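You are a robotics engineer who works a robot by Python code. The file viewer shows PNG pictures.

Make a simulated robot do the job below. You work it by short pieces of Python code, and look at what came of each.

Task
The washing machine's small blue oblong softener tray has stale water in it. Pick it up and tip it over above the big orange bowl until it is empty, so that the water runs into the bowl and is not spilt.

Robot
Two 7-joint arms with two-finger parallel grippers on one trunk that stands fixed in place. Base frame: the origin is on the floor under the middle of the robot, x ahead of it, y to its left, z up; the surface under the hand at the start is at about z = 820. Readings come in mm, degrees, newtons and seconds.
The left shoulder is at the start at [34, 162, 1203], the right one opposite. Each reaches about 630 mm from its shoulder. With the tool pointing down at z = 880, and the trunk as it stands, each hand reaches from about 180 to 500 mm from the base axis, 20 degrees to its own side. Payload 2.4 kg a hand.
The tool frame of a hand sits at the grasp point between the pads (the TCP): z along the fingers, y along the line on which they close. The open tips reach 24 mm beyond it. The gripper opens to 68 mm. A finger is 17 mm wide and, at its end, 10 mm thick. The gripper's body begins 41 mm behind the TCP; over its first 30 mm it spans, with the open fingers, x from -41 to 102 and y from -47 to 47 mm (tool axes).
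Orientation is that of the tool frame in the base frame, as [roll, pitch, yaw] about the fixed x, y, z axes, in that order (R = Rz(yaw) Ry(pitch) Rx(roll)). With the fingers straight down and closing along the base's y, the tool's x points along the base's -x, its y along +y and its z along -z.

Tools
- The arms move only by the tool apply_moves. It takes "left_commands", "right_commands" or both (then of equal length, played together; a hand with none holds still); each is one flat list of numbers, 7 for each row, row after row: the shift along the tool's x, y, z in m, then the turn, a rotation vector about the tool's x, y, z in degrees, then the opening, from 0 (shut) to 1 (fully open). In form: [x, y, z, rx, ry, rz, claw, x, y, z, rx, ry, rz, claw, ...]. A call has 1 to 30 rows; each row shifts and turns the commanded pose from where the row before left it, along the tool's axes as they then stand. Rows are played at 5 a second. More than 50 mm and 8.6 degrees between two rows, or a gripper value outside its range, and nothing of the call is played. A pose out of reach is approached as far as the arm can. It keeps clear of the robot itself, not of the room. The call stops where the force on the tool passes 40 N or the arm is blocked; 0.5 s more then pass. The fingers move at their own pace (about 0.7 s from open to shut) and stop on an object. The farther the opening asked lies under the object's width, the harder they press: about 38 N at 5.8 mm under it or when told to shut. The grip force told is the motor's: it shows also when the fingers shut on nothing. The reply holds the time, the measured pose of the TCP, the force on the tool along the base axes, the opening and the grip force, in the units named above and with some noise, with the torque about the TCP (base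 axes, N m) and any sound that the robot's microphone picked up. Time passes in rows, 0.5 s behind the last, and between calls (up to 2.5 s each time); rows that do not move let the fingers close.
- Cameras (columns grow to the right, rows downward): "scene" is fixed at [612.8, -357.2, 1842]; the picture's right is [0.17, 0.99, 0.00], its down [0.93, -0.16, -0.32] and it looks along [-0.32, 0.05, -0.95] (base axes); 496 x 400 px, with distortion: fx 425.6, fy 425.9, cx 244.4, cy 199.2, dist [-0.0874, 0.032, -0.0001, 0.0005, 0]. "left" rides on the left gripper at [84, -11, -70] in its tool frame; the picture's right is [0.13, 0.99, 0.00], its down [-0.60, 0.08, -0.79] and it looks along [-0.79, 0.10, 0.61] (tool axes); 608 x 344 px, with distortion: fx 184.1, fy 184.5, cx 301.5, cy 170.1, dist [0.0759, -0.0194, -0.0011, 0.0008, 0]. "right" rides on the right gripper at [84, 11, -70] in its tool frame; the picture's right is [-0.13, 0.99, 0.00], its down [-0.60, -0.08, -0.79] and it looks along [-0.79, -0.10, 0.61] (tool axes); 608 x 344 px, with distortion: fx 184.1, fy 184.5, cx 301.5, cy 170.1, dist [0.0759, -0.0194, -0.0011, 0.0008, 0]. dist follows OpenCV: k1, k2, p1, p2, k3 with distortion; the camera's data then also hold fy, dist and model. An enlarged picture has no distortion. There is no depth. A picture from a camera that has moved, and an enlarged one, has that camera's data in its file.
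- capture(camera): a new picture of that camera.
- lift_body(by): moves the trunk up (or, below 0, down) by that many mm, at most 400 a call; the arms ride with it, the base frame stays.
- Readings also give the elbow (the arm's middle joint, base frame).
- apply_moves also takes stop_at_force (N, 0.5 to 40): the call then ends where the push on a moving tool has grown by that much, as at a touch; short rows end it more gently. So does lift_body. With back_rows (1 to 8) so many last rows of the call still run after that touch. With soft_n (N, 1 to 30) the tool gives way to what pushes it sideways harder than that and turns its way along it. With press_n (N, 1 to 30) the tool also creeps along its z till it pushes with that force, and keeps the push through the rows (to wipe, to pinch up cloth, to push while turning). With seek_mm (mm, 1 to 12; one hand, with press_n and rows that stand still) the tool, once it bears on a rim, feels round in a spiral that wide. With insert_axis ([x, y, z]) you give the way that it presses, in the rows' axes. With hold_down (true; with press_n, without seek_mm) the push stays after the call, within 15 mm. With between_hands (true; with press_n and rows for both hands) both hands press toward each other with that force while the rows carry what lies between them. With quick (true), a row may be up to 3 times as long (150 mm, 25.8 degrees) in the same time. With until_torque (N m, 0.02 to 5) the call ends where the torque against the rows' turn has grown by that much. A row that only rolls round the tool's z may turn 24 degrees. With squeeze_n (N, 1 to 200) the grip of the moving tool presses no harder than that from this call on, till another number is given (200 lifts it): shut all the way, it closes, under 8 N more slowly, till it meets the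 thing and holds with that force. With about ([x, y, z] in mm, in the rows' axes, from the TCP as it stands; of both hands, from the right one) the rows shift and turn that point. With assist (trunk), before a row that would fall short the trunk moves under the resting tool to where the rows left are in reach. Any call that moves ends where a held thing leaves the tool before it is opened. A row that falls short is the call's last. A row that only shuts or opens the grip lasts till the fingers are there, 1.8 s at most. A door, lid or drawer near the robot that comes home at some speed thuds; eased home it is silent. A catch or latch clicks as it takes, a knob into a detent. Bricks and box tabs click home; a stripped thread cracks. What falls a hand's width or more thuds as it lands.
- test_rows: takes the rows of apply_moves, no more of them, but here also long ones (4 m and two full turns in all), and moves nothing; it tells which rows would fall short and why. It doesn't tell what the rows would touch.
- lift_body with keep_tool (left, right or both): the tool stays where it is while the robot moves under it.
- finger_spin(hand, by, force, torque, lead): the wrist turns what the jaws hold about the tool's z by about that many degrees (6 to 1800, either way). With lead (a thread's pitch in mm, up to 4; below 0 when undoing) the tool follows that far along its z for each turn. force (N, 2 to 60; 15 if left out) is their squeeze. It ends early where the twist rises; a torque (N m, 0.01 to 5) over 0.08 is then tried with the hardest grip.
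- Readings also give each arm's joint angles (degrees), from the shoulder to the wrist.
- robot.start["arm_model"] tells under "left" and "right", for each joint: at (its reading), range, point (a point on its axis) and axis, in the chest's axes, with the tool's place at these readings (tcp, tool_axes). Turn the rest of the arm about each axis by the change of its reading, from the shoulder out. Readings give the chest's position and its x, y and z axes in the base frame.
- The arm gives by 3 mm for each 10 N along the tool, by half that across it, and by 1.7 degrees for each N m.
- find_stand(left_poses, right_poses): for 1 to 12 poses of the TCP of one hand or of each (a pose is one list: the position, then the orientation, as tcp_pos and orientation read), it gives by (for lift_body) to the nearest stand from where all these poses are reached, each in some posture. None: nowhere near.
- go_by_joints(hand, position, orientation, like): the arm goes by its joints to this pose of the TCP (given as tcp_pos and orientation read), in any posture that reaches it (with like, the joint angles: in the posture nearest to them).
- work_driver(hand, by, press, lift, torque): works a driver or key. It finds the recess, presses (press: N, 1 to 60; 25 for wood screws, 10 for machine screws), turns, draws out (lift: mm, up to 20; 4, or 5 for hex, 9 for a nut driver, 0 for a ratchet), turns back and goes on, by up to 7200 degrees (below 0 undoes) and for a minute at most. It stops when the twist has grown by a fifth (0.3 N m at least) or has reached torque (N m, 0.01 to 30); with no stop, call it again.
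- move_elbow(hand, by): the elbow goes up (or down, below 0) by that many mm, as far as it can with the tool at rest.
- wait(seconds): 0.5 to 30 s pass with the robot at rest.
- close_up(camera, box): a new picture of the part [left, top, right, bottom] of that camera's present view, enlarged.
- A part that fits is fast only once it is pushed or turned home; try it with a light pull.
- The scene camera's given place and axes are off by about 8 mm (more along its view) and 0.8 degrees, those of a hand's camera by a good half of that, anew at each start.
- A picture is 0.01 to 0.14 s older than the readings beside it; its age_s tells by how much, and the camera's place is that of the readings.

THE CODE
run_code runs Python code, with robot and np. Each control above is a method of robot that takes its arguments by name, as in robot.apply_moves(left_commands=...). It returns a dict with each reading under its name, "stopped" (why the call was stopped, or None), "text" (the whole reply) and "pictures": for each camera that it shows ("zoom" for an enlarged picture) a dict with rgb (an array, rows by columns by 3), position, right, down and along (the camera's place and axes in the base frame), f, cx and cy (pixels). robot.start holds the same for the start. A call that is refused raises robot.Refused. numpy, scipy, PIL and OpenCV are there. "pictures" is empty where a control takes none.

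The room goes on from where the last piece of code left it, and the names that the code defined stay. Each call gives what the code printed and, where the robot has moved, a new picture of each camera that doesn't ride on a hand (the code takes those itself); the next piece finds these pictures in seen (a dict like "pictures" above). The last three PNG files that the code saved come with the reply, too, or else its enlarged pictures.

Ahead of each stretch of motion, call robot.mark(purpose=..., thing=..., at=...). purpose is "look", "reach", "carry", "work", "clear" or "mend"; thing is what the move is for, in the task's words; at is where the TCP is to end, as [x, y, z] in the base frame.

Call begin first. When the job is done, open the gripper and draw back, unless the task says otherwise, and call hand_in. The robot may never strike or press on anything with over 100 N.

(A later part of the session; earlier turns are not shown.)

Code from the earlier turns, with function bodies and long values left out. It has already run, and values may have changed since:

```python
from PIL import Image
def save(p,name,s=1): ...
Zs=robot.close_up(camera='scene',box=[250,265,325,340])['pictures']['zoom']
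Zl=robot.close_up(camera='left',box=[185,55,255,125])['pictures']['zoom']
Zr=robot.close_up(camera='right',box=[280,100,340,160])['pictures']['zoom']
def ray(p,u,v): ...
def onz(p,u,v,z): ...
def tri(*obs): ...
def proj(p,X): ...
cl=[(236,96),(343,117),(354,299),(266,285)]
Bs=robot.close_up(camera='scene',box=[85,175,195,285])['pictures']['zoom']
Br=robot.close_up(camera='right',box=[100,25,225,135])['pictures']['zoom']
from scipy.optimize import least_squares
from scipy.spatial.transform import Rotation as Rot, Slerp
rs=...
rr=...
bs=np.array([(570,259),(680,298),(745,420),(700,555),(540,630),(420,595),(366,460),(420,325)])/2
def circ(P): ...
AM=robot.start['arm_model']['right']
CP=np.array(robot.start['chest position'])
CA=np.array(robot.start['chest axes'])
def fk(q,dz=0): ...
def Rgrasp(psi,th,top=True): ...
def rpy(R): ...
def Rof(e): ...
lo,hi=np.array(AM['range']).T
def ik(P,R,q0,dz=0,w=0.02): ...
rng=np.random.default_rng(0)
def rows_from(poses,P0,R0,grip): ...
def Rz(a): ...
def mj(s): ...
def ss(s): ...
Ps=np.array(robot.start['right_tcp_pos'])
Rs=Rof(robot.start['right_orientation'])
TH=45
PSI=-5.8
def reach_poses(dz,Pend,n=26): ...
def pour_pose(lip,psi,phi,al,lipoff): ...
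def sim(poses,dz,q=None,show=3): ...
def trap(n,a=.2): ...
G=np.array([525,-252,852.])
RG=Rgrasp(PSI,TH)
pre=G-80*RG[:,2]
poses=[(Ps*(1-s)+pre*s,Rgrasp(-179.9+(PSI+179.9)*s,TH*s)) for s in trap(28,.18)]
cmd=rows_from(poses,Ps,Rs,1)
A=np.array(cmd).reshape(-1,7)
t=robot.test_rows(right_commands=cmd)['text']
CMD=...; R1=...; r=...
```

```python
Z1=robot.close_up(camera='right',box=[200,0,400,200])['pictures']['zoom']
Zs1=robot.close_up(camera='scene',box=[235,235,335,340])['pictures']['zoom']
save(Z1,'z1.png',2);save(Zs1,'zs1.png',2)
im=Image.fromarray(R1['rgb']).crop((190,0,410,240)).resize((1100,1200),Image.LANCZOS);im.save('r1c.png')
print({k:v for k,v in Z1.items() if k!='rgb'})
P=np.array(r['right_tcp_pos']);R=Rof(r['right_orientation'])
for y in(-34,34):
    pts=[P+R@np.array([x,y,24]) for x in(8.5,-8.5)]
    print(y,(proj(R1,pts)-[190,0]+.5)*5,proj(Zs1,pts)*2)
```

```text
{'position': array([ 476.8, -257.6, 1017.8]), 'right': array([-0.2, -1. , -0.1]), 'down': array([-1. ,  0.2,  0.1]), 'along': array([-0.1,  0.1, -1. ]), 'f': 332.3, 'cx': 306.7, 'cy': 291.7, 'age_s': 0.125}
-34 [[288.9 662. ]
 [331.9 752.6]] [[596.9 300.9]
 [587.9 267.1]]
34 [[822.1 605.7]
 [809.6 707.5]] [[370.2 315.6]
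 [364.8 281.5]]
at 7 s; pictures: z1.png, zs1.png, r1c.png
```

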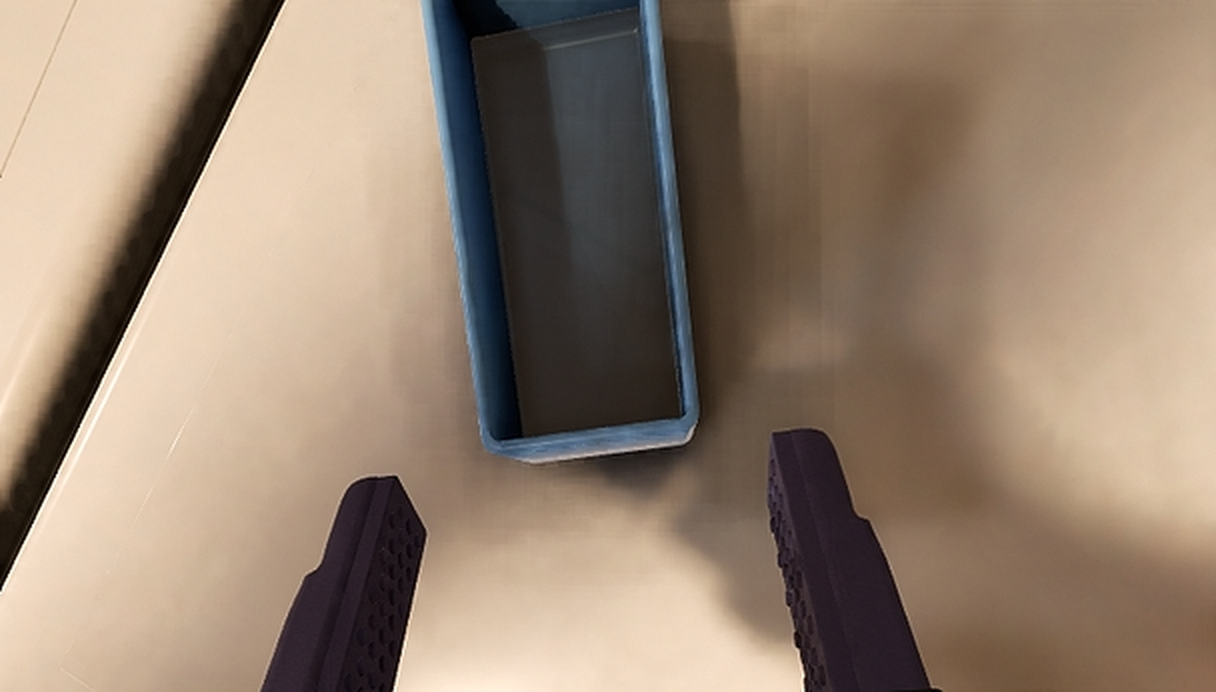

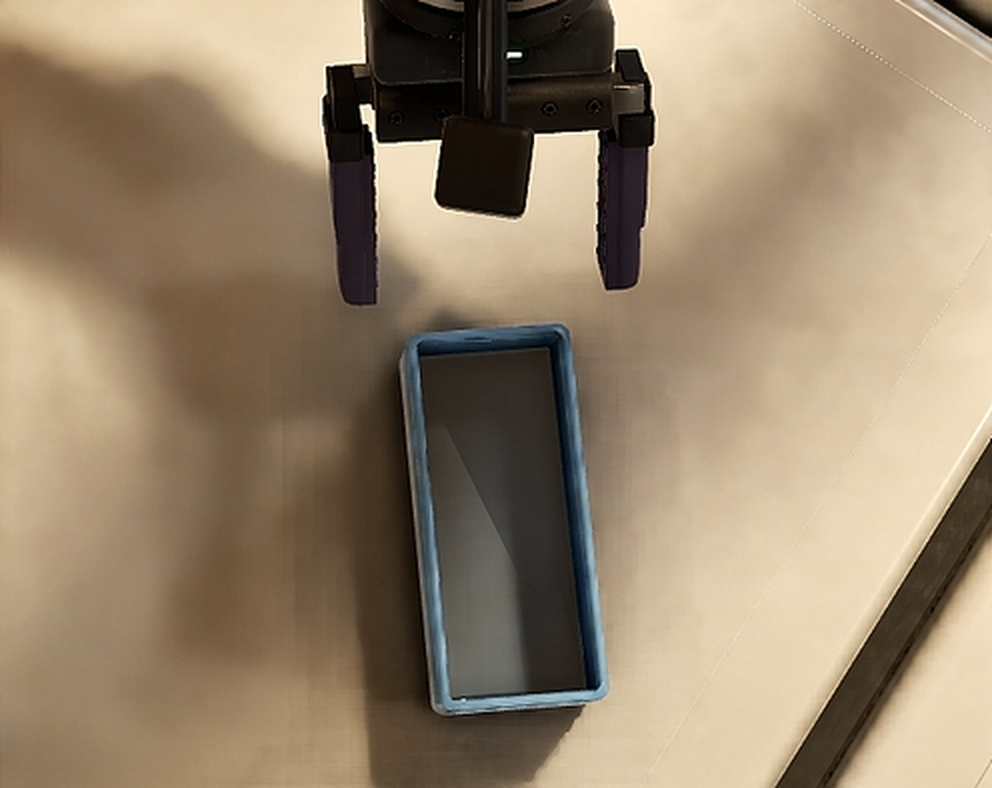

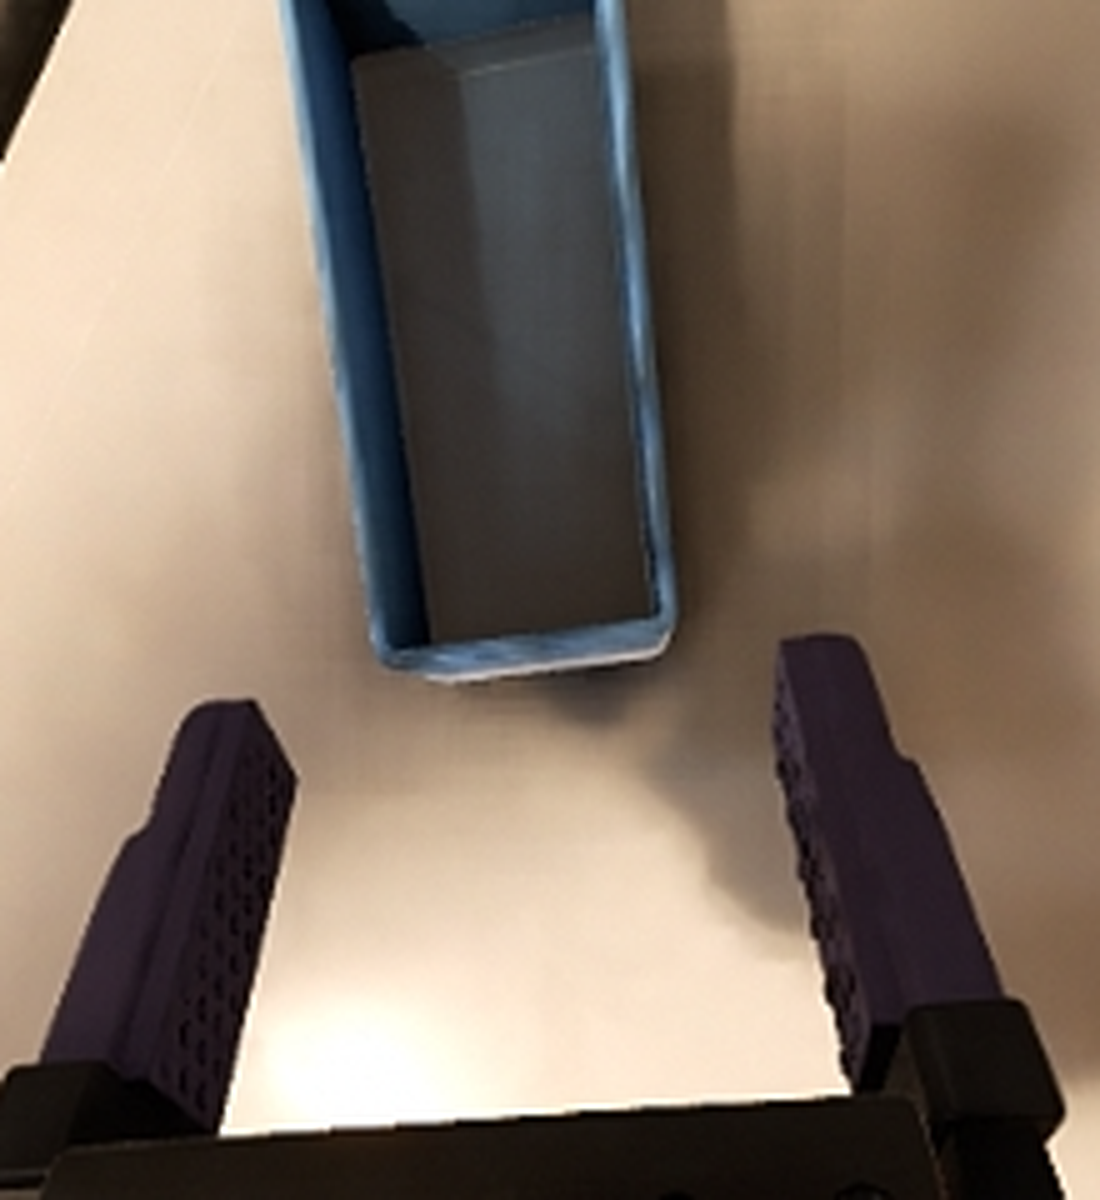

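```python
def corr(p,e):
    C=np.stack([p['right'],p['down'],p['along']],1)
    C2=C@Rot.from_rotvec(np.radians(e[3:6])).as_matrix()
    q=dict(p);q['position']=np.array(p['position'])+C@e[:3];q['right'],q['down'],q['along']=C2.T;return q
P1=np.array(r['right_tcp_pos']);R1m=Rof(r['right_orientation'])
def res(x):
    er,el,es=x[:6],x[6:12],x[12:18];cx,cy,psi,L,W,zt,zb,tipz,tipx,tipy,zw,wall=x[18:30]
    T=lambda a,b,z,i=0:np.array([cx,cy,z])+Rz(psi)@[a*(L/2-i),b*(W/2-i),0]
    o=[]
    def pt(p,e,X,uv,s):o.extend((proj(corr(p,e),X)[0]-uv)/s)
    def ln(p,e,X,Y,uv,s):
        a,b=proj(corr(p,e),[X,Y]);d=(b-a)/np.linalg.norm(b-a);w=np.array(uv)-a;o.append((d[0]*w[1]-d[1]*w[0])/s)
    cn=[(-1,-1),(-1,1),(1,1),(1,-1)]
    for c,a,b,d in zip(cn,[(172,77),(287,70),(315,332),(195,342)],cl,[(247,129),(342,125),(338,276),(255,279)]):
        pt(Zs,es,T(*c,zt),a,2);pt(Zl,el,T(*c,zt),b,3);pt(Zr,er,T(*c,zt),d,2)
    pt(Zl,el,T(-1,-1,zb),(264,56),3);pt(Zl,el,T(-1,1,zb),(362,78),3);pt(Zr,er,T(-1,-1,zb),(246,78),2);pt(Zr,er,T(-1,1,zb),(338,76),2)
    pt(Z1,er,T(-1,1,zt),(483/2,456/2),1.5);pt(Z1,er,T(-1,-1,zt),(700/2,431/2),1.5)
    ln(Z1,er,T(-1,1,zt),T(1,1,zt),(420/2,1),1);ln(Z1,er,T(-1,-1,zt),T(1,-1,zt),(659/2,1),1)
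    ln(Z1,er,T(-1,1,zb),T(-1,-1,zb),(610/2,455/2),1.5)
    pt(Z1,er,T(1,1,zw,wall),(471/2,38/2),1.5)
    ln(Z1,er,T(-1,1,zw,wall),T(1,1,zw,wall),(522/2,436/2),1)
    pt(Z1,er,T(-1,1,zt,wall),(496/2,441/2),1.5);pt(Z1,er,T(-1,-1,zt,wall),(685/2,418/2),1.5)
    F=lambda a,b:P1+R1m@[a*tipx,b*tipy,tipz]
    pt(Z1,er,F(1,-1),(396/2,476/2),1.5);pt(Z1,er,F(-1,-1),(427/2,531/2),1.5);pt(Z1,er,F(1,1),(773/2,432/2),1.5)
    pt(Zs1,es,F(1,-1),(606/2,290/2),1.5);pt(Zs1,es,F(1,1),(377/2,304/2),1.5)
    o+=list(er[:3]/3)+list(er[3:]/.35)+list(el[:3]/4)+list(el[3:]/.5)+list(es[:3]/[6,6,10])+list(es[3:]/.6)+[(zb-820)/6,(tipz-23)/1.5,(tipx-7.5)/1,(tipy-34.3)/.7,(wall-3)/1]
    return np.array(o)
x0=np.r_[np.zeros(18),551,-255,-5.8,112,51,869,820,23,8,34,840,3]
s=least_squares(res,x0);X=s.x
print(X[:6],X[6:12],X[12:18],X[18:]);print(s.fun);print(np.sqrt(np.diag(np.linalg.inv(s.jac.T@s.jac)))[18:])
ER,ES=X[:6],X[12:18]
for z in (920,925,930,935,940):
    print(z,circ(np.array([onz(corr(Bs,ES),*p,z) for p in rs]))[0],circ(np.array([onz(corr(Br,ER),*p,z) for p in rr]))[0])
print(circ(np.array([onz(corr(Bs,ES),*p,824) for p in bs])))
```

```text
[ 3.6 -2.4 -2.2  0.4  0.4  0.5] [ 0.9 -1.4  0.2  0.4  0.3 -0. ] [-0.6  0.6 -1.  -0.1 -0.2 -0.4] [ 550.  -252.    -5.3  112.    50.5  866.1  821.7   23.4    7.9   34.4
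  834.8    3.3]
[ 0.2  0.1  0.1  0.   0.1  0.  -0.5 -0.5 -0.3  0.4  0.3  0.2 -0.2  0.5
  0.7  0.1 -0.3 -0.2  0.8 -0.1  0.4 -0.6 -0.  -0.3 -0.6 -0.1 -0.1 -0.1
  0.3  0.3 -0.2 -0.5 -0.2  0.4  0.3 -0.3 -0.4 -0.4 -0.2 -0.1  0.1  0.1
 -0.6 -0.  -0.1 -0.4  0.1 -0.5 -0.3  0.1 -0.2  0.5 -0.2  0.2 -0.2 -0.1
  1.2 -0.8 -0.7  1.2  1.1  1.5  0.2 -0.4  0.   0.7  0.6 -0.1 -0.1  0.1
 -0.1 -0.2 -0.3 -0.6  0.3  0.2  0.4  0.1  0.3]
[1.2 0.4 0.3 0.9 0.6 2.2 2.5 1.2 0.4 0.4 2.4 0.4]
920 [ 336.9 -553.5   97.3] [ 327.9 -551.6   97.5]
925 [ 338.4 -552.4   96.8] [ 325.5 -547.7   96.3]
930 [ 339.9 -551.4   96.3] [ 323.2 -543.7   95.1]
935 [ 341.4 -550.3   95.7] [ 320.9 -539.8   93.9]
940 [ 342.9 -549.2   95.2] [ 318.5 -535.8   92.7]
(array([ 334.2, -554.9,   66.1]), np.float64(0.7945102201137151))
at 7 s; pictures: none, as the robot has not moved
```

```python
PSI=-5.3;TC=np.array([550,-252,0.])
G=TC+Rz(PSI)@[-26,0,0]+[0,0,851];RG=Rgrasp(PSI,TH)
Gc=G+[0.5,-0.5,0]
def line(a,b,n,acc=.35):
    sl=Slerp([0,1],Rot.from_matrix([a[1],b[1]]))
    return [(a[0]*(1-s)+b[0]*s,sl(min(s,1)).as_matrix()) for s in trap(n,acc)]
def go(poses,grip,**k):
    global CMD,r
    r=robot.apply_moves(right_commands=rows_from(poses,*CMD,grip),**k);CMD=poses[-1]
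    print('\n'.join(l for l in r['text'].split('\n') if not l.startswith(('left','chest axes','trunk'))));print('cmd',CMD[0],rpy(CMD[1]),r['stopped'])
    return r
robot.mark(purpose='reach',thing='blue softener tray',at=[float(x) for x in G])
ps=line(CMD,(Gc,RG),8)
go(ps+[ps[-1]]*2,[1]*9+[0],squeeze_n=25)
R2=robot.capture(camera='right')['pictures']['right'];save(R2,'r2.png',2)
save(robot.close_up(camera='scene',box=[235,245,335,350])['pictures']['zoom'],'zs2.png',2)
```

```text
time: 10.1
right_tcp_pos: [523.3, -250.6, 851.3]
right_orientation: [-179.7, -45.1, -5.5]
right_wrist_force: [-0.3, 0.1, -0.3]
right_mean force: [-0.08, 0.18, 0.2]
right_torque: [0.0, 0.04, 0.0]
right_gripper_width: 50.5
right_grip_force: 22.4
right_joint angles: [74.3, 30.0, -124.0, 49.2, 29.9, -16.4, -86.3]
right_elbow: [235.3, -260.4, 1118.8]
right joints allow a turn about the tool's z of: [360.0, -120.0]
chest position: [19.5, -1.4, 1203.5]
cmd [ 524.6 -250.1  851. ] [180.  -45.   -5.3] None
at 10 s; pictures: scene, r2.png, zs2.png
```

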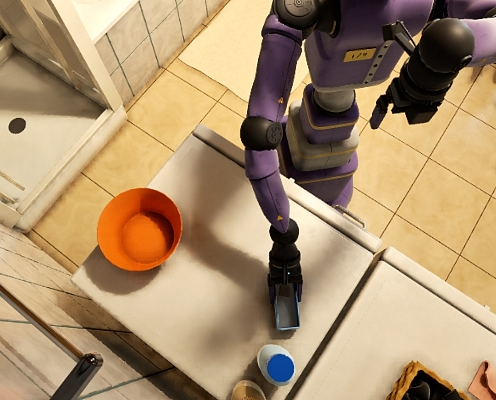

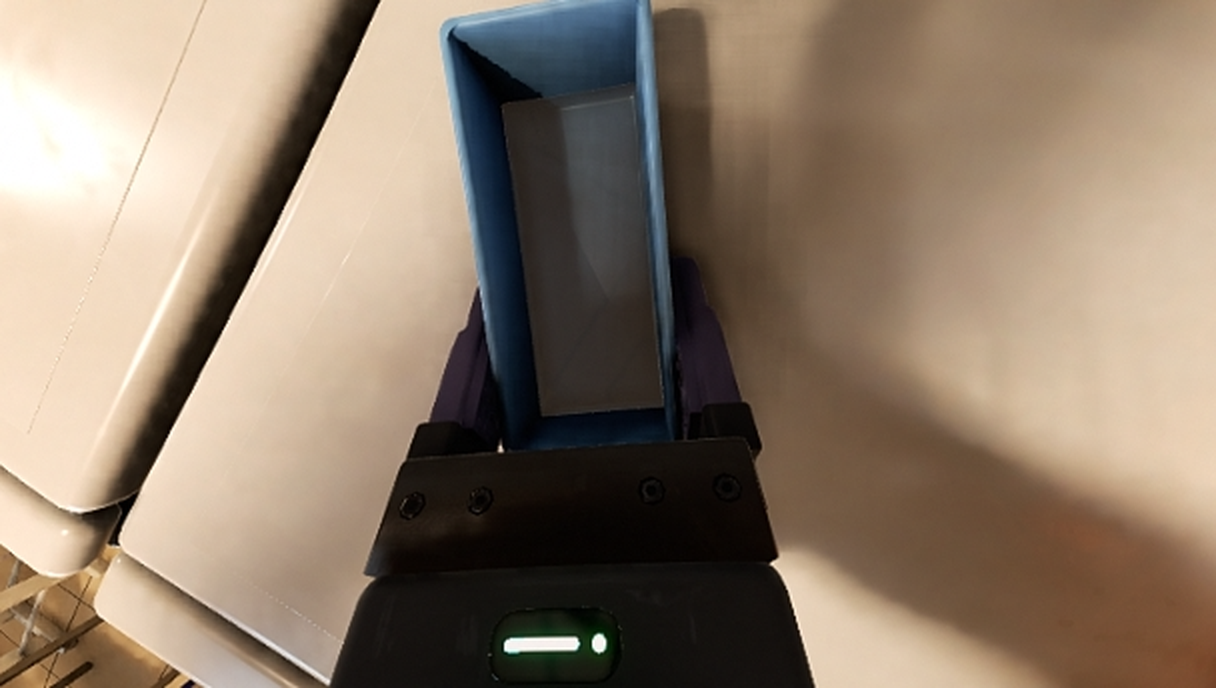

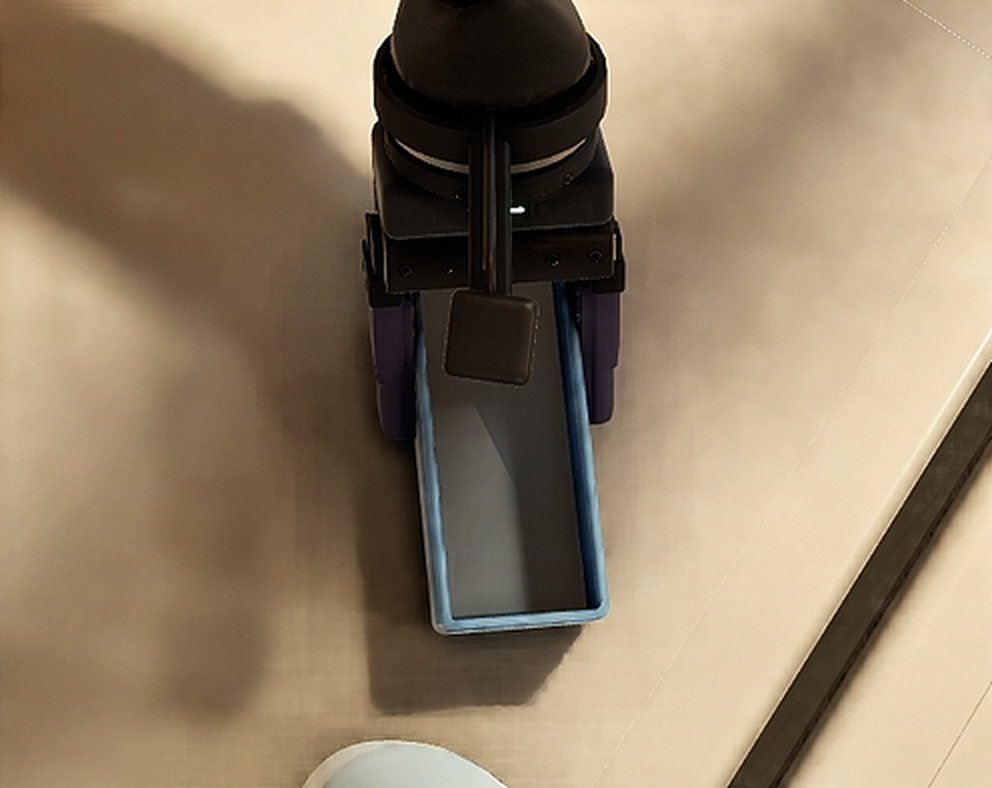

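```python
GRASP=CMD;Q=np.array(r['right_joint angles'])
BC=np.array([331,-552.]);ZR=925
def box(a,b,n=9):
    g=np.stack(np.meshgrid(*[np.linspace(a[i],b[i],n) for i in range(3)]),-1).reshape(-1,3);return g
R0t=Rgrasp(0,TH)
TRAY=box([-29,-25.3,-29.6],[83,25.3,15],13)@R0t
HAND=np.r_[box([-41,-47,-110],[102,47,-41]),box([-9,-42,-41],[9,42,24],5),box([-45,-45,-200],[45,45,-110],5)]
INN=(rng.uniform([-26,-22,-26.5],[80,22,15],(40000,3)))@R0t;RIM=np.array([[-26,-22,15],[-26,22,15],[80,-22,15],[80,22,15]])@R0t
def dbowl(W):
    q=np.stack([np.linalg.norm(W[:,:2]-BC,axis=1),W[:,2]],1);a=np.array([66,824.]);b=np.array([97.,ZR])
    t=np.clip((q-a)@(b-a)/((b-a)@(b-a)),0,1);return np.linalg.norm(q-a-t[:,None]*(b-a),axis=1).min()
def dbot(W):return np.linalg.norm(W[:,:2]-[668,-307],axis=1).min()-45
def cap(p,R):return ((INN@R.T)[:,2]<(RIM@R.T)[:,2].min()).mean()*106*44*41.5/1000
LO=[81,-23,15]
def pp(a,psi,phi):
    az=np.radians(psi+phi);d=np.array([np.cos(az),np.sin(az)])
    xy=BC+[-4,6]-d*(18-10*ss(a/110))
    return pour_pose([*xy,992-62*ss(a/75)],psi,phi,a,LO)
def carry(psi,phi,n=22):
    p1=pp(0,psi,phi)[0];p0=GRASP[0]
    c1=p0+[-15,0,125];c2=p1+[45,85,10]
    return [((1-s)**3*p0+3*s*(1-s)**2*c1+3*s*s*(1-s)*c2+s**3*p1,Rgrasp(PSI+(psi-PSI)*ss((s-.12)/.88),TH)) for s in trap(n,.3)]
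for psi,phi in((-80,-55),(-72,-58),(-65,-62)):
    C=carry(psi,phi);PP=[pp(a,psi,phi) for a in range(10,121,10)]
    print(psi,phi,'carry',min(dbowl(np.r_[TRAY,HAND]@R.T+p) for p,R in C),[round(dbot(np.r_[TRAY,HAND]@R.T+p)) for p,R in C[:12]])
    print([(round(dbowl(TRAY@R.T+p)),round(dbowl(HAND@R.T+p)),round(cap(p,R))) for p,R in PP])
    print(robot.test_rows(right_commands=rows_from(C[1::2]+PP,*CMD,0))['text'])
    sim(C+PP,0,Q,show=6)
```

```text
-80 -55 carry 22.412230771582422 [23, 23, 24, 26, 30, 36, 45, 54, 62, 76, 98, 125]
[(27, 31, 155), (27, 29, 113), (24, 24, 68), (21, 19, 36), (18, 15, 19), (19, 14, 9), (23, 16, 3), (31, 23, 1), (39, 9, 0), (43, 3, 0), (48, 0, 0), (49, 1, 0)]
every row is in reach
   5 [  86.6   40.  -127.7   69.1   32.6  -24.   -88.2] 0.1 [ 227.5 -300.1 1164.7] 409
   11 [  99.    56.6 -126.2   96.2   38.1  -63.   -71.4] 0.0 [ 184.3 -350.2 1203.2] 346
   17 [ 100.6   66.9 -125.8   92.9   47.1  -78.4  -60.1] 0.0 [ 148.7 -373.8 1202.9] 355
   23 [ 104.9   82.  -122.1   98.    49.2  -64.3  -61.5] 0.0 [  91.1 -395.9 1201. ] 342
   29 [ 137.7  116.6 -140.    84.6  114.8  -31.1 -122.4] 0.4 [ -17.5 -383.6 1124.7] 376
   33 [ 170.   130.7 -139.9   46.6  142.2  -67.9 -148.8] 0.4 [  20.8 -354.6 1059.7] 443
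-72 -58 carry 22.412207690301067 [23, 23, 24, 26, 30, 37, 47, 57, 66, 81, 102, 127]
[(27, 31, 156), (26, 28, 115), (23, 23, 71), (19, 17, 38), (17, 13, 20), (17, 11, 9), (20, 13, 4), (28, 20, 1), (37, 7, 0), (43, 1, 0), (47, 0, 0), (45, 1, 0)]
every row is in reach
   5 [  86.5   40.3 -127.6   69.5   32.2  -24.2  -88.1] 0.1 [ 226.8 -301.1 1164.8] 408
   11 [  99.6   60.  -126.6  100.    35.2  -61.1  -73.4] 0.0 [ 172.9 -358.7 1203.2] 336
   17 [ 102.3   73.7 -126.9  101.2   40.7  -75.9  -64. ] 0.0 [ 122.8 -385.8 1201.7] 333
   23 [ 106.6   88.6 -123.4  103.6   45.4  -60.2  -68. ] 0.1 [  64.6 -400.7 1195.9] 326
   29 [ 143.2  120.5 -140.    81.1  118.6  -38.7 -135.5] 0.3 [ -19.4 -376.8 1108.9] 384
   33 [ 170.   127.  -147.    40.7  151.1  -72.4 -155.5] 4.8 [  25.1 -361.8 1069.5] 450
-65 -62 carry 22.41219515515684 [23, 23, 24, 26, 31, 38, 49, 60, 70, 85, 105, 130]
[(26, 30, 158), (25, 26, 119), (21, 20, 77), (17, 14, 41), (14, 9, 21), (14, 6, 10), (18, 8, 4), (25, 15, 1), (34, 5, 0), (42, 0, 0), (43, 0, 0), (40, 0, 0)]
every row is in reach
   5 [  86.5   40.6 -127.5   69.9   31.9  -24.3  -88. ] 0.1 [ 226.2 -302.  1164.9] 407
   11 [ 100.    63.  -127.1  102.8   32.9  -59.1  -75.7] 0.0 [ 162.4 -365.8 1202.9] 328
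   17 [ 103.4   80.  -127.6  106.8   35.5  -72.6  -69.1] 0.0 [  98.2 -394.1 1198.7] 317
   23 [ 107.4   94.4 -124.2  107.2   42.6  -55.4  -74.7] 0.1 [  41.  -402.3 1190.1] 316
   29 [ 146.9  124.1 -139.6   78.7  120.7  -43.3 -145.7] 0.2 [ -21.1 -369.7 1094.9] 389
   33 [ 170.   127.8 -147.    39.8  152.5  -74.3 -159.8] 8.3 [  24.4 -359.9 1066.8] 450
at 10 s; pictures: scene
```

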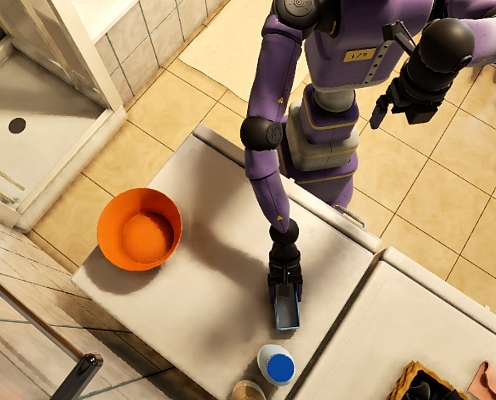

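```python
def pp(a,psi,phi):
    az=np.radians(psi+phi);d=np.array([np.cos(az),np.sin(az)])
    xy=BC+[-4,6]-d*(18-10*ss(a/110))
    return pour_pose([*xy,994-56*ss(a/70)+32*ss((a-75)/50)],psi,phi,a,LO)
psi,phi=-82,-52
C=carry(psi,phi);PP=[pp(a,psi,phi) for a in range(10,121,10)]
print(min(dbowl(np.r_[TRAY,HAND]@R.T+p) for p,R in C))
print([(round(dbowl(TRAY@R.T+p)),round(dbowl(HAND@R.T+p)),round(cap(p,R))) for p,R in PP])
t=robot.test_rows(right_commands=rows_from(C[1::2]+PP,*CMD,0))['text'];print(t)
A=np.array(rows_from(C,*CMD,0)).reshape(-1,7)
print(np.linalg.norm(A[:,:3],axis=1).max()*1000,np.linalg.norm(A[:,3:6],axis=1).max(),np.abs(np.diff(np.array([p for p,_ in C]),2,axis=0)).max()/.04)
t2=robot.test_rows(right_commands=rows_from(C,*CMD,0))['text'];print(t2)
if t.startswith('every') and t2.startswith('every'):
    robot.mark(purpose='carry',thing='blue softener tray to above the orange bowl',at=[float(x) for x in C[-1][0]])
    go(C,0)
    R3=robot.capture(camera='right')['pictures']['right'];save(R3,'r3.png',2)
    Zs3=robot.close_up(camera='scene',box=[75,140,245,290])['pictures']['zoom'];save(Zs3,'zs3.png',2)
```

```text
24.4059832912226
[(29, 33, 154), (29, 32, 110), (27, 28, 65), (24, 24, 35), (22, 21, 18), (24, 22, 9), (30, 27, 3), (38, 34, 1), (45, 25, 0), (54, 19, 0), (67, 14, 0), (79, 6, 0)]
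every row is in reach
22.45578770554161 8.440872979357973 113.86181799626343
every row is in reach
time: 15.7
right_tcp_pos: [350.5, -449.3, 980.6]
right_orientation: [179.9, -44.9, -82.0]
right_wrist_force: [0.7, 0.3, 0.3]
right_torque: [0.01, -0.02, -0.02]
right_gripper_width: 50.5
right_grip_force: 22.3
right_joint angles: [96.5, 70.4, -119.3, 92.8, 45.7, -81.0, -61.6]
right_elbow: [135.6, -378.2, 1195.8]
right joints allow a turn about the tool's z of: [240.0, -110.0]
chest position: [19.8, -4.0, 1203.7]
cmd [ 351.  -449.6  979. ] [180. -45. -82.] None
at 16 s; pictures: scene, r3.png, zs3.png
```

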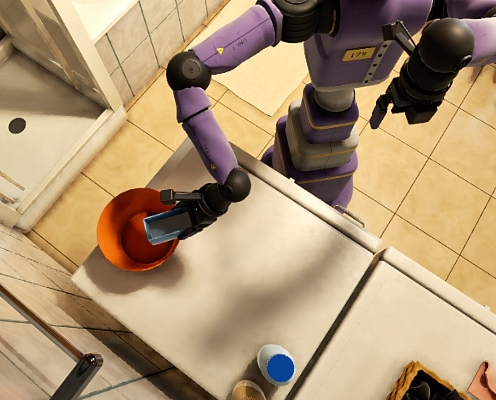

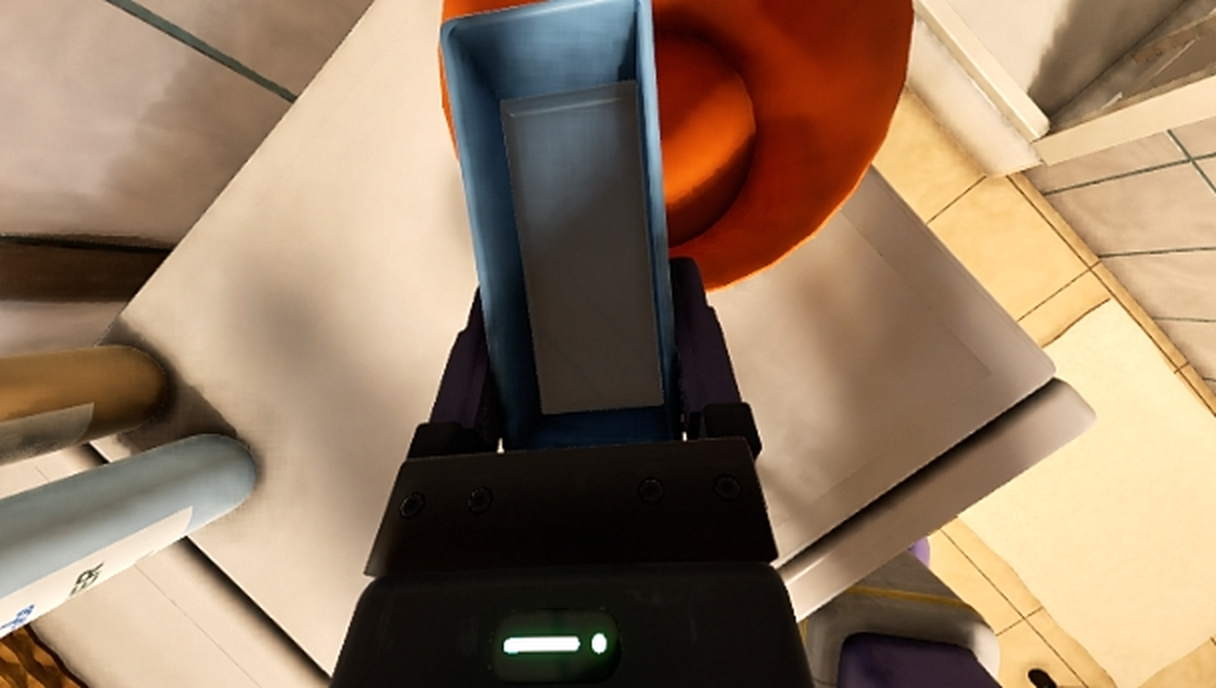

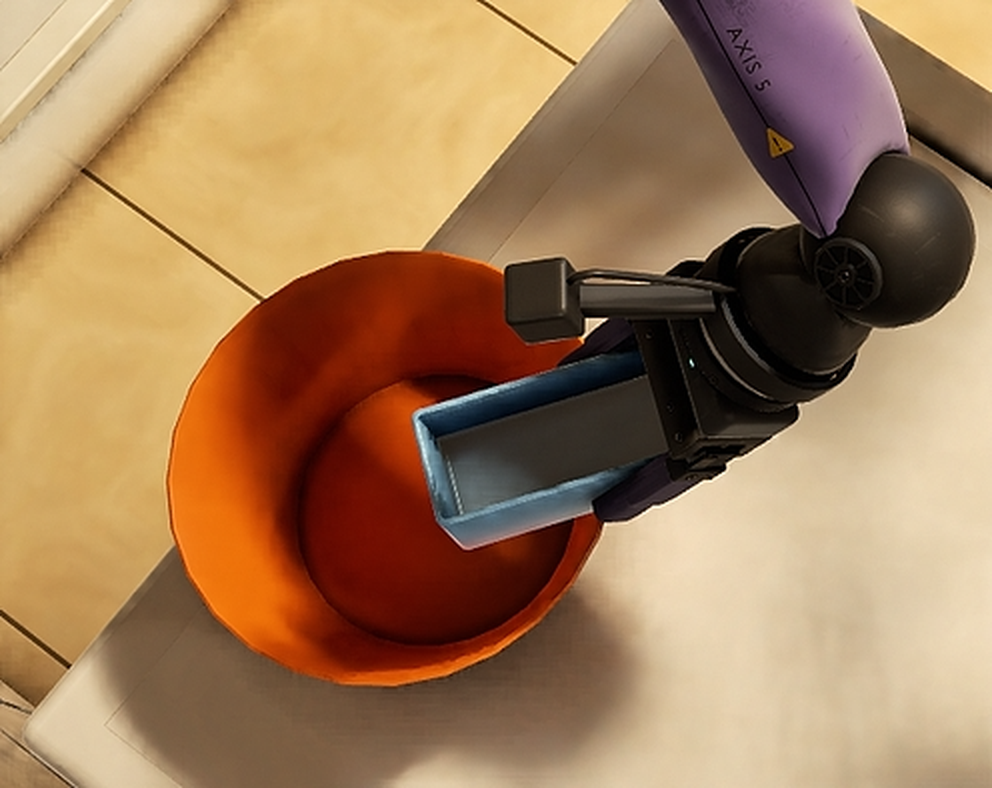

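```python
r3=np.array([(913,20),(903,85),(880,150),(850,200),(810,240),(765,270),(715,289),(441,100),(455,155)])/2
for z in (915,920,925,930,935):print(z,circ(np.array([onz(corr(R3,ER),*p,z) for p in r3])))
P=np.array(r['right_tcp_pos']);R=Rof(r['right_orientation'])
lip=P+R@(np.array(LO)@R0t);print(lip,proj(corr(Zs3,ES),lip)*2)
HAND=np.r_[box([-41,-47,-110],[41,47,-41]),box([41,-10,-120],[104,32,-48]),box([-9,-42,-41],[9,42,24],5),box([-45,-45,-200],[45,45,-110],5)]
PP=[pp(a,psi,phi) for a in range(10,121,10)]
print([(round(dbowl(TRAY@R.T+p)),round(dbowl(HAND@R.T+p)),round(cap(p,R))) for p,R in PP])
from scipy.interpolate import PchipInterpolator
ang=PchipInterpolator([-1,0,2,7,17,23,28,30,31],[0,0,7,30,54,80,111,118,118])(np.arange(1,31));print(ang)
POUR=[pp(a,psi,phi) for a in ang]
print(robot.test_rows(right_commands=rows_from(POUR,*CMD,0))['text'])
sim(POUR,0,np.array(r['right_joint angles']),show=2)
```

```text
915 (array([ 331.7, -556.6,   96.6]), np.float64(0.5532511219710544))
920 (array([ 331.8, -553.9,   93.8]), np.float64(0.5374646867608984))
925 (array([ 332. , -551.2,   91.1]), np.float64(0.5216782515507533))
930 (array([ 332.2, -548.6,   88.3]), np.float64(0.5058918163406024))
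935 (array([ 332.4, -545.9,   85.6]), np.float64(0.49010538113043933))
[ 338.9 -532.7  995.5] [[399.4 410.5]]
[(29, 33, 154), (29, 32, 110), (27, 28, 65), (24, 24, 35), (22, 21, 18), (24, 22, 9), (30, 27, 3), (38, 35, 1), (45, 38, 0), (54, 31, 0), (67, 24, 0), (79, 14, 0)]
[  2.5   7.   11.4  16.3  21.4  26.1  30.   33.   35.7  38.   40.1  42.1
  44.1  46.2  48.5  51.1  54.   57.4  61.3  65.5  70.1  75.   80.   85.8
  92.5  99.5 105.8 111.  115.6 118. ]
every row is in reach
   1 [  97.6   73.5 -117.4   93.    47.7  -75.8  -62.3] 0.0 [ 124.9 -384.9 1198.4] 355
   3 [  99.    79.  -115.5   95.6   49.9  -69.5  -62.3] 0.0 [ 103.8 -392.4 1199.2] 348
   5 [  99.7   84.5 -114.2   97.2   52.8  -61.4  -62.6] 0.0 [  81.6 -398.  1198.1] 344
   7 [  99.8   88.2 -113.8   97.5   55.6  -54.8  -63.4] 0.0 [  66.4 -400.5 1196.6] 343
   9 [  99.8   90.8 -113.8   97.4   58.2  -49.7  -64.5] 0.0 [  55.9 -401.6 1195.4] 343
   11 [  99.8   92.8 -114.    97.    60.9  -45.4  -66. ] 0.0 [  47.5 -402.2 1194.3] 344
   13 [  99.7   94.7 -114.3   96.4   64.2  -41.   -68. ] 0.0 [  39.7 -402.5 1193.3] 346
   15 [  99.7   96.7 -114.9   95.4   69.3  -35.8  -71.6] 0.1 [  31.1 -402.5 1192.1] 349
   17 [  99.9   99.1 -116.1   93.6   79.1  -29.4  -79.1] 0.1 [  21.  -402.1 1190.4] 353
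   19 [ 103.4  102.  -120.1   90.7   98.1  -24.   -95.6] 0.3 [   9.5 -400.8 1185.7] 361
   21 [ 117.8  106.9 -130.2   86.2  119.5  -26.2 -117.1] 0.3 [  -4.6 -396.9 1167.3] 372
   23 [ 132.6  113.5 -136.3   79.9  131.8  -35.  -130.6] 0.2 [ -14.7 -388.7 1139. ] 386
   25 [ 144.   119.1 -137.4   71.   141.   -47.  -138. ] 0.1 [ -14.9 -379.7 1113.2] 405
   27 [ 152.3  121.9 -138.4   62.   147.4  -56.7 -141. ] 0.1 [  -6.6 -374.4 1097.7] 421
   29 [ 157.8  123.1 -139.8   55.4  150.8  -62.7 -142.2] 0.1 [   2.3 -371.8 1089.9] 432
at 16 s; pictures: scene
```

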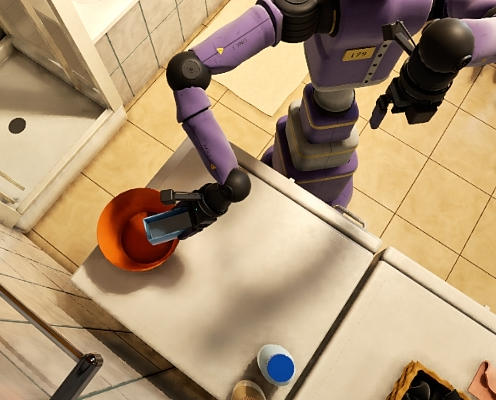

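```python
robot.mark(purpose='work',thing='pour the softener tray into the orange bowl',at=[float(x) for x in POUR[-1][0]])
go(POUR,0)
R4=robot.capture(camera='right')['pictures']['right'];save(R4,'r4.png',2)
Zs4=robot.close_up(camera='scene',box=[75,140,245,290])['pictures']['zoom'];save(Zs4,'zs4.png',2)
```

```text
time: 22.0
right_tcp_pos: [282.5, -518.2, 1034.6]
right_orientation: [-94.1, 45.6, -80.8]
right_wrist_force: [-0.1, -0.1, -0.3]
right_torque: [0.0, 0.0, -0.01]
right_gripper_width: 50.6
right_grip_force: 21.6
right_joint angles: [158.5, 126.7, -134.0, 59.1, 143.2, -63.6, -138.3]
right_elbow: [-2.9, -364.1, 1081.1]
right joints allow a turn about the tool's z of: [320.0, -40.0]
chest position: [17.7, -4.2, 1202.8]
cmd [ 283.9 -519.2 1035.4] [-94.3  45.8 -81. ] None
at 23 s; pictures: scene, r4.png, zs4.png
```

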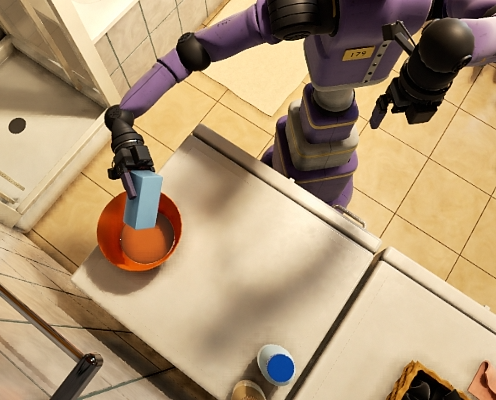

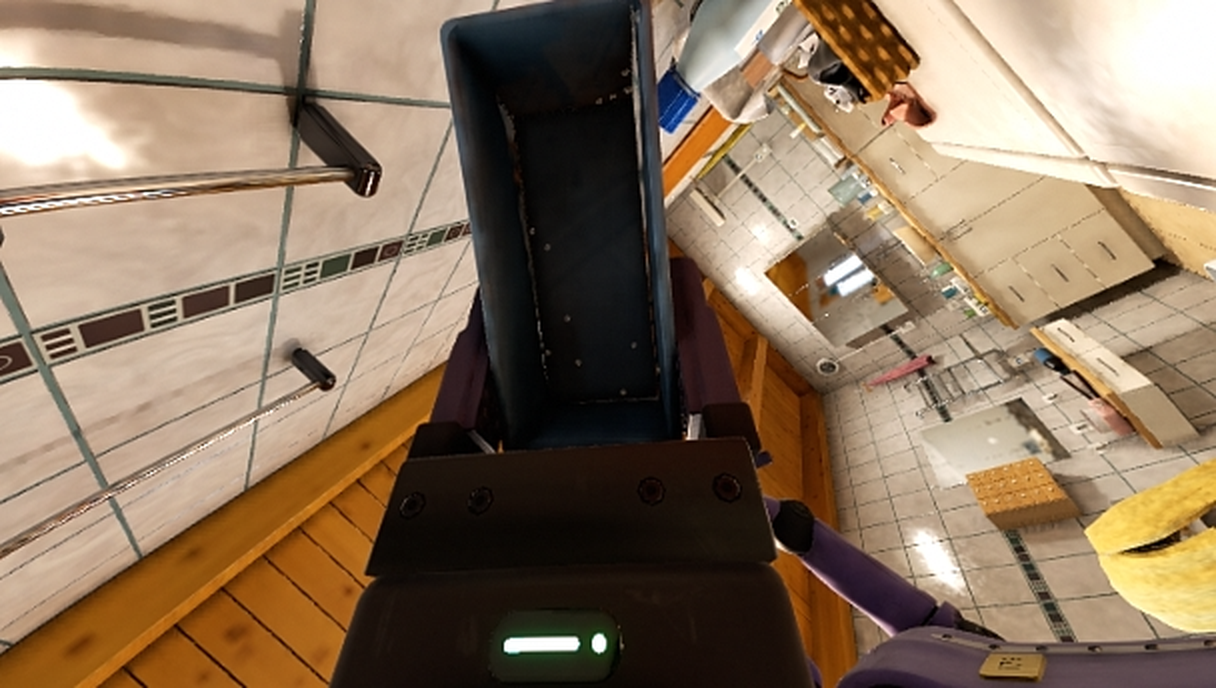

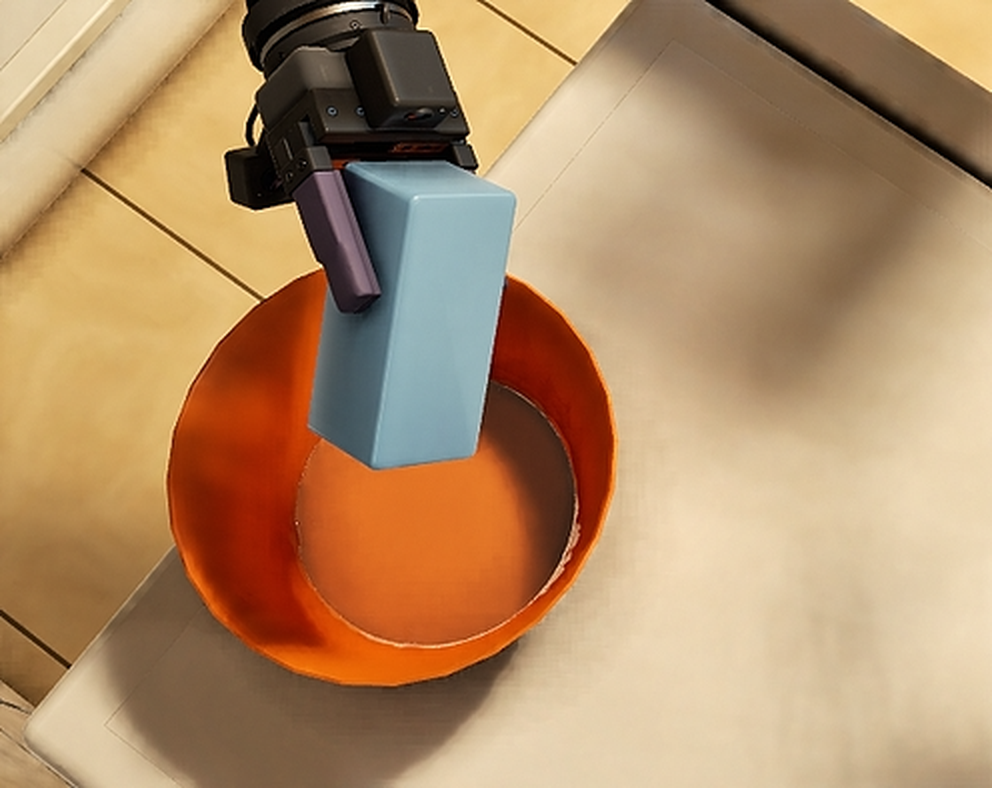

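```python
Z5=robot.close_up(camera='right',box=[180,0,400,230])['pictures']['zoom']
Image.fromarray((255*(Z5['rgb']/255.)**.55).astype(np.uint8)).resize((1216,692),Image.LANCZOS).save('z5.png')
al=np.r_[118*(1-trap(19,.2)),np.zeros(11)];al=np.clip(al,0,None)
sc=np.r_[np.ones(10),1-trap(20,.3)]
p1=pp(0,psi,phi)[0];p0=GRASP[0]+[0,0,8];c1=p0+[-15,0,120];c2=p1+[45,85,10]
az=np.radians(psi+phi);d=np.array([np.cos(az),np.sin(az)])
zl0=994-56+32*ss((118-75)/50)
yw=np.r_[0,trap(100,.25)]
BACK=[]
for a,s in zip(al,sc):
    xy=BC+[-4,6]-d*(18-10*ss(a/110))
    p,R=pour_pose([*xy,994+(zl0-994)*a/118],psi,phi,a,LO)
    b=(1-s)**3*p0+3*s*(1-s)**2*c1+3*s*s*(1-s)*c2+s**3*p1
    y=np.interp((s-.1)/.9,np.linspace(0,1,101),yw)
    BACK.append((p+b-p1,Rz((PSI-psi)*(1-y))@R))
A=np.array(rows_from(BACK,*CMD,0)).reshape(-1,7)
print(np.linalg.norm(A[:,:3],axis=1)*1000,np.linalg.norm(A[:,3:6],axis=1))
print([round(dbowl(np.r_[TRAY,HAND]@R.T+p)) for p,R in BACK],[round(dbot(np.r_[TRAY,HAND]@R.T+p)) for p,R in BACK])
print(robot.test_rows(right_commands=rows_from(BACK,*CMD,0))['text'],BACK[-1][0],rpy(BACK[-1][1]))
```

```text
[ 0.6  3.5  7.1  9.5  9.9  9.8  9.8  9.6  9.5  9.2  9.3 10.9 14.  18.1
 22.3 24.8 24.7 24.5 24.5 24.1 23.5 22.8 22.1 21.7 21.2 18.9 14.8  9.4
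  4.1  0.7] [ 0.5  2.7  5.6  7.5  7.8  7.8  7.8  7.8  7.8  7.8  7.8  7.8  7.8  7.8
  8.5 10.2  9.9  8.6  8.1  8.1  8.1  8.1  8.   5.9  2.3  0.2  0.   0.
  0.   0. ]
[17, 22, 32, 46, 61, 61, 58, 56, 55, 53, 50, 45, 40, 34, 29, 26, 42, 71, 102, 123, 145, 159, 166, 170, 173, 177, 178, 178, 178, 178] [323, 323, 321, 320, 316, 311, 306, 299, 288, 279, 272, 263, 249, 234, 220, 202, 182, 161, 129, 99, 75, 59, 51, 41, 32, 27, 24, 23, 23, 23]
every row is in reach [ 524.6 -250.1  859. ] [180.  -45.   -5.3]
at 23 s; pictures: scene, z5.png
```

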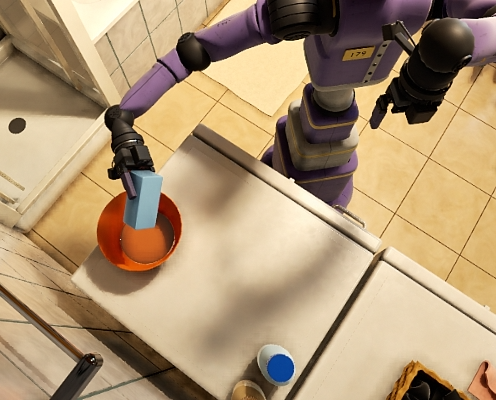

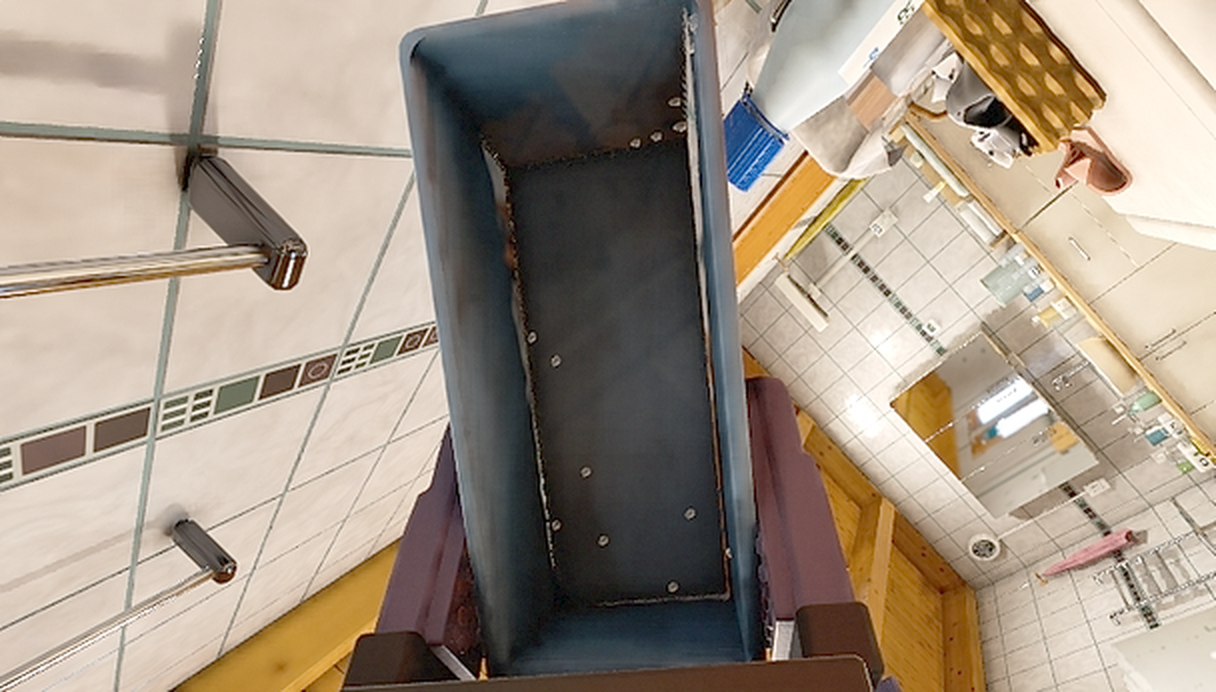

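```python
yw=np.r_[np.zeros(14),trap(13,.25),np.ones(3)]
BACK=[]
for a,s,y in zip(al,sc,yw):
    xy=BC+[-4,6]-d*(18-10*ss(a/110))
    p,R=pour_pose([*xy,994+(zl0-994)*a/118],psi,phi,a,LO)
    b=(1-s)**3*p0+3*s*(1-s)**2*c1+3*s*s*(1-s)*c2+s**3*p1
    BACK.append((p+b-p1,Rz((PSI-psi)*y)@R))
A=np.array(rows_from(BACK,*CMD,0)).reshape(-1,7)
m=np.linalg.norm(A[:,3:6],axis=1).max()
db=[round(dbowl(np.r_[TRAY,HAND]@R.T+p)) for p,R in BACK];dt=[round(dbot(np.r_[TRAY,HAND]@R.T+p)) for p,R in BACK]
t=robot.test_rows(right_commands=rows_from(BACK,*CMD,0))['text'];print(m,db,dt,t)
if m<8.55 and min(db)>=16 and min(dt)>=20 and t.startswith('every'):
    robot.wait(seconds=1.0)
    robot.mark(purpose='carry',thing='empty softener tray back to its place',at=[float(x) for x in GRASP[0]])
    go(BACK,0)
    R6=robot.capture(camera='right')['pictures']['right'];save(R6,'r6.png',2)
```

```text
8.74250728418545 [17, 22, 32, 46, 61, 61, 58, 56, 55, 53, 50, 45, 40, 34, 29, 25, 35, 60, 91, 122, 143, 164, 176, 181, 180, 178, 178, 178, 178, 178] [323, 323, 321, 320, 316, 311, 306, 299, 288, 279, 272, 263, 249, 233, 216, 202, 184, 163, 141, 109, 82, 61, 48, 42, 34, 27, 24, 23, 23, 23] every row is in reach
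at 23 s; pictures: scene
```

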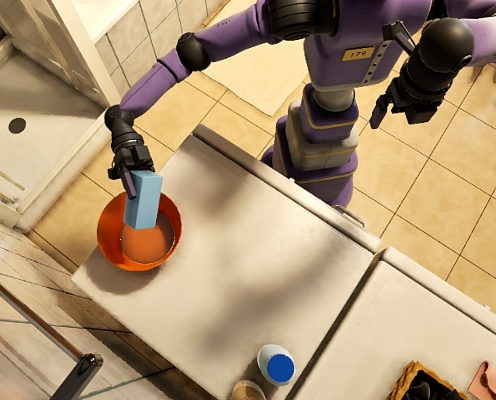

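```python
yw=np.r_[np.zeros(14),trap(14,.29),np.ones(2)]
BACK=[]
for a,s,y in zip(al,sc,yw):
    xy=BC+[-4,6]-d*(18-10*ss(a/110))
    p,R=pour_pose([*xy,994+(zl0-994)*a/118],psi,phi,a,LO)
    b=(1-s)**3*p0+3*s*(1-s)**2*c1+3*s*s*(1-s)*c2+s**3*p1
    BACK.append((p+b-p1,Rz((PSI-psi)*y)@R))
A=np.array(rows_from(BACK,*CMD,0)).reshape(-1,7)
m=np.linalg.norm(A[:,3:6],axis=1).max()
db=[round(dbowl(np.r_[TRAY,HAND]@R.T+p)) for p,R in BACK];dt=[round(dbot(np.r_[TRAY,HAND]@R.T+p)) for p,R in BACK]
t=robot.test_rows(right_commands=rows_from(BACK,*CMD,0))['text'];print(m,db,dt,t)
if m<8.55 and min(db)>=16 and min(dt)>=20 and t.startswith('every'):
    robot.wait(seconds=1.0)
    robot.mark(purpose='carry',thing='empty softener tray back to its place',at=[float(x) for x in GRASP[0]])
    go(BACK,0)
    R6=robot.capture(camera='right')['pictures']['right'];save(R6,'r6.png',2)
```

```text
7.89351321713871 [17, 22, 32, 46, 61, 61, 58, 56, 55, 53, 50, 45, 40, 34, 29, 26, 33, 56, 86, 118, 142, 163, 180, 186, 186, 182, 179, 178, 178, 178] [323, 323, 321, 320, 316, 311, 306, 299, 288, 279, 272, 263, 249, 233, 215, 200, 184, 164, 143, 114, 86, 63, 48, 41, 35, 28, 24, 23, 23, 23] every row is in reach
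time: 31.2
right_tcp_pos: [524.4, -249.0, 860.0]
right_orientation: [180.0, -44.7, -4.9]
right_wrist_force: [-0.8, 0.4, 0.0]
right_torque: [-0.03, 0.0, -0.01]
right_gripper_width: 50.6
right_grip_force: 21.6
right_joint angles: [76.0, 31.3, -123.9, 51.9, 32.7, -17.4, -89.7]
right_elbow: [235.9, -267.3, 1125.5]
right joints allow a turn about the tool's z of: [360.0, -120.0]
chest position: [20.2, -3.0, 1202.1]
cmd [ 524.6 -250.1  859. ] [180.  -45.   -5.3] None
at 31 s; pictures: scene, r6.png
```

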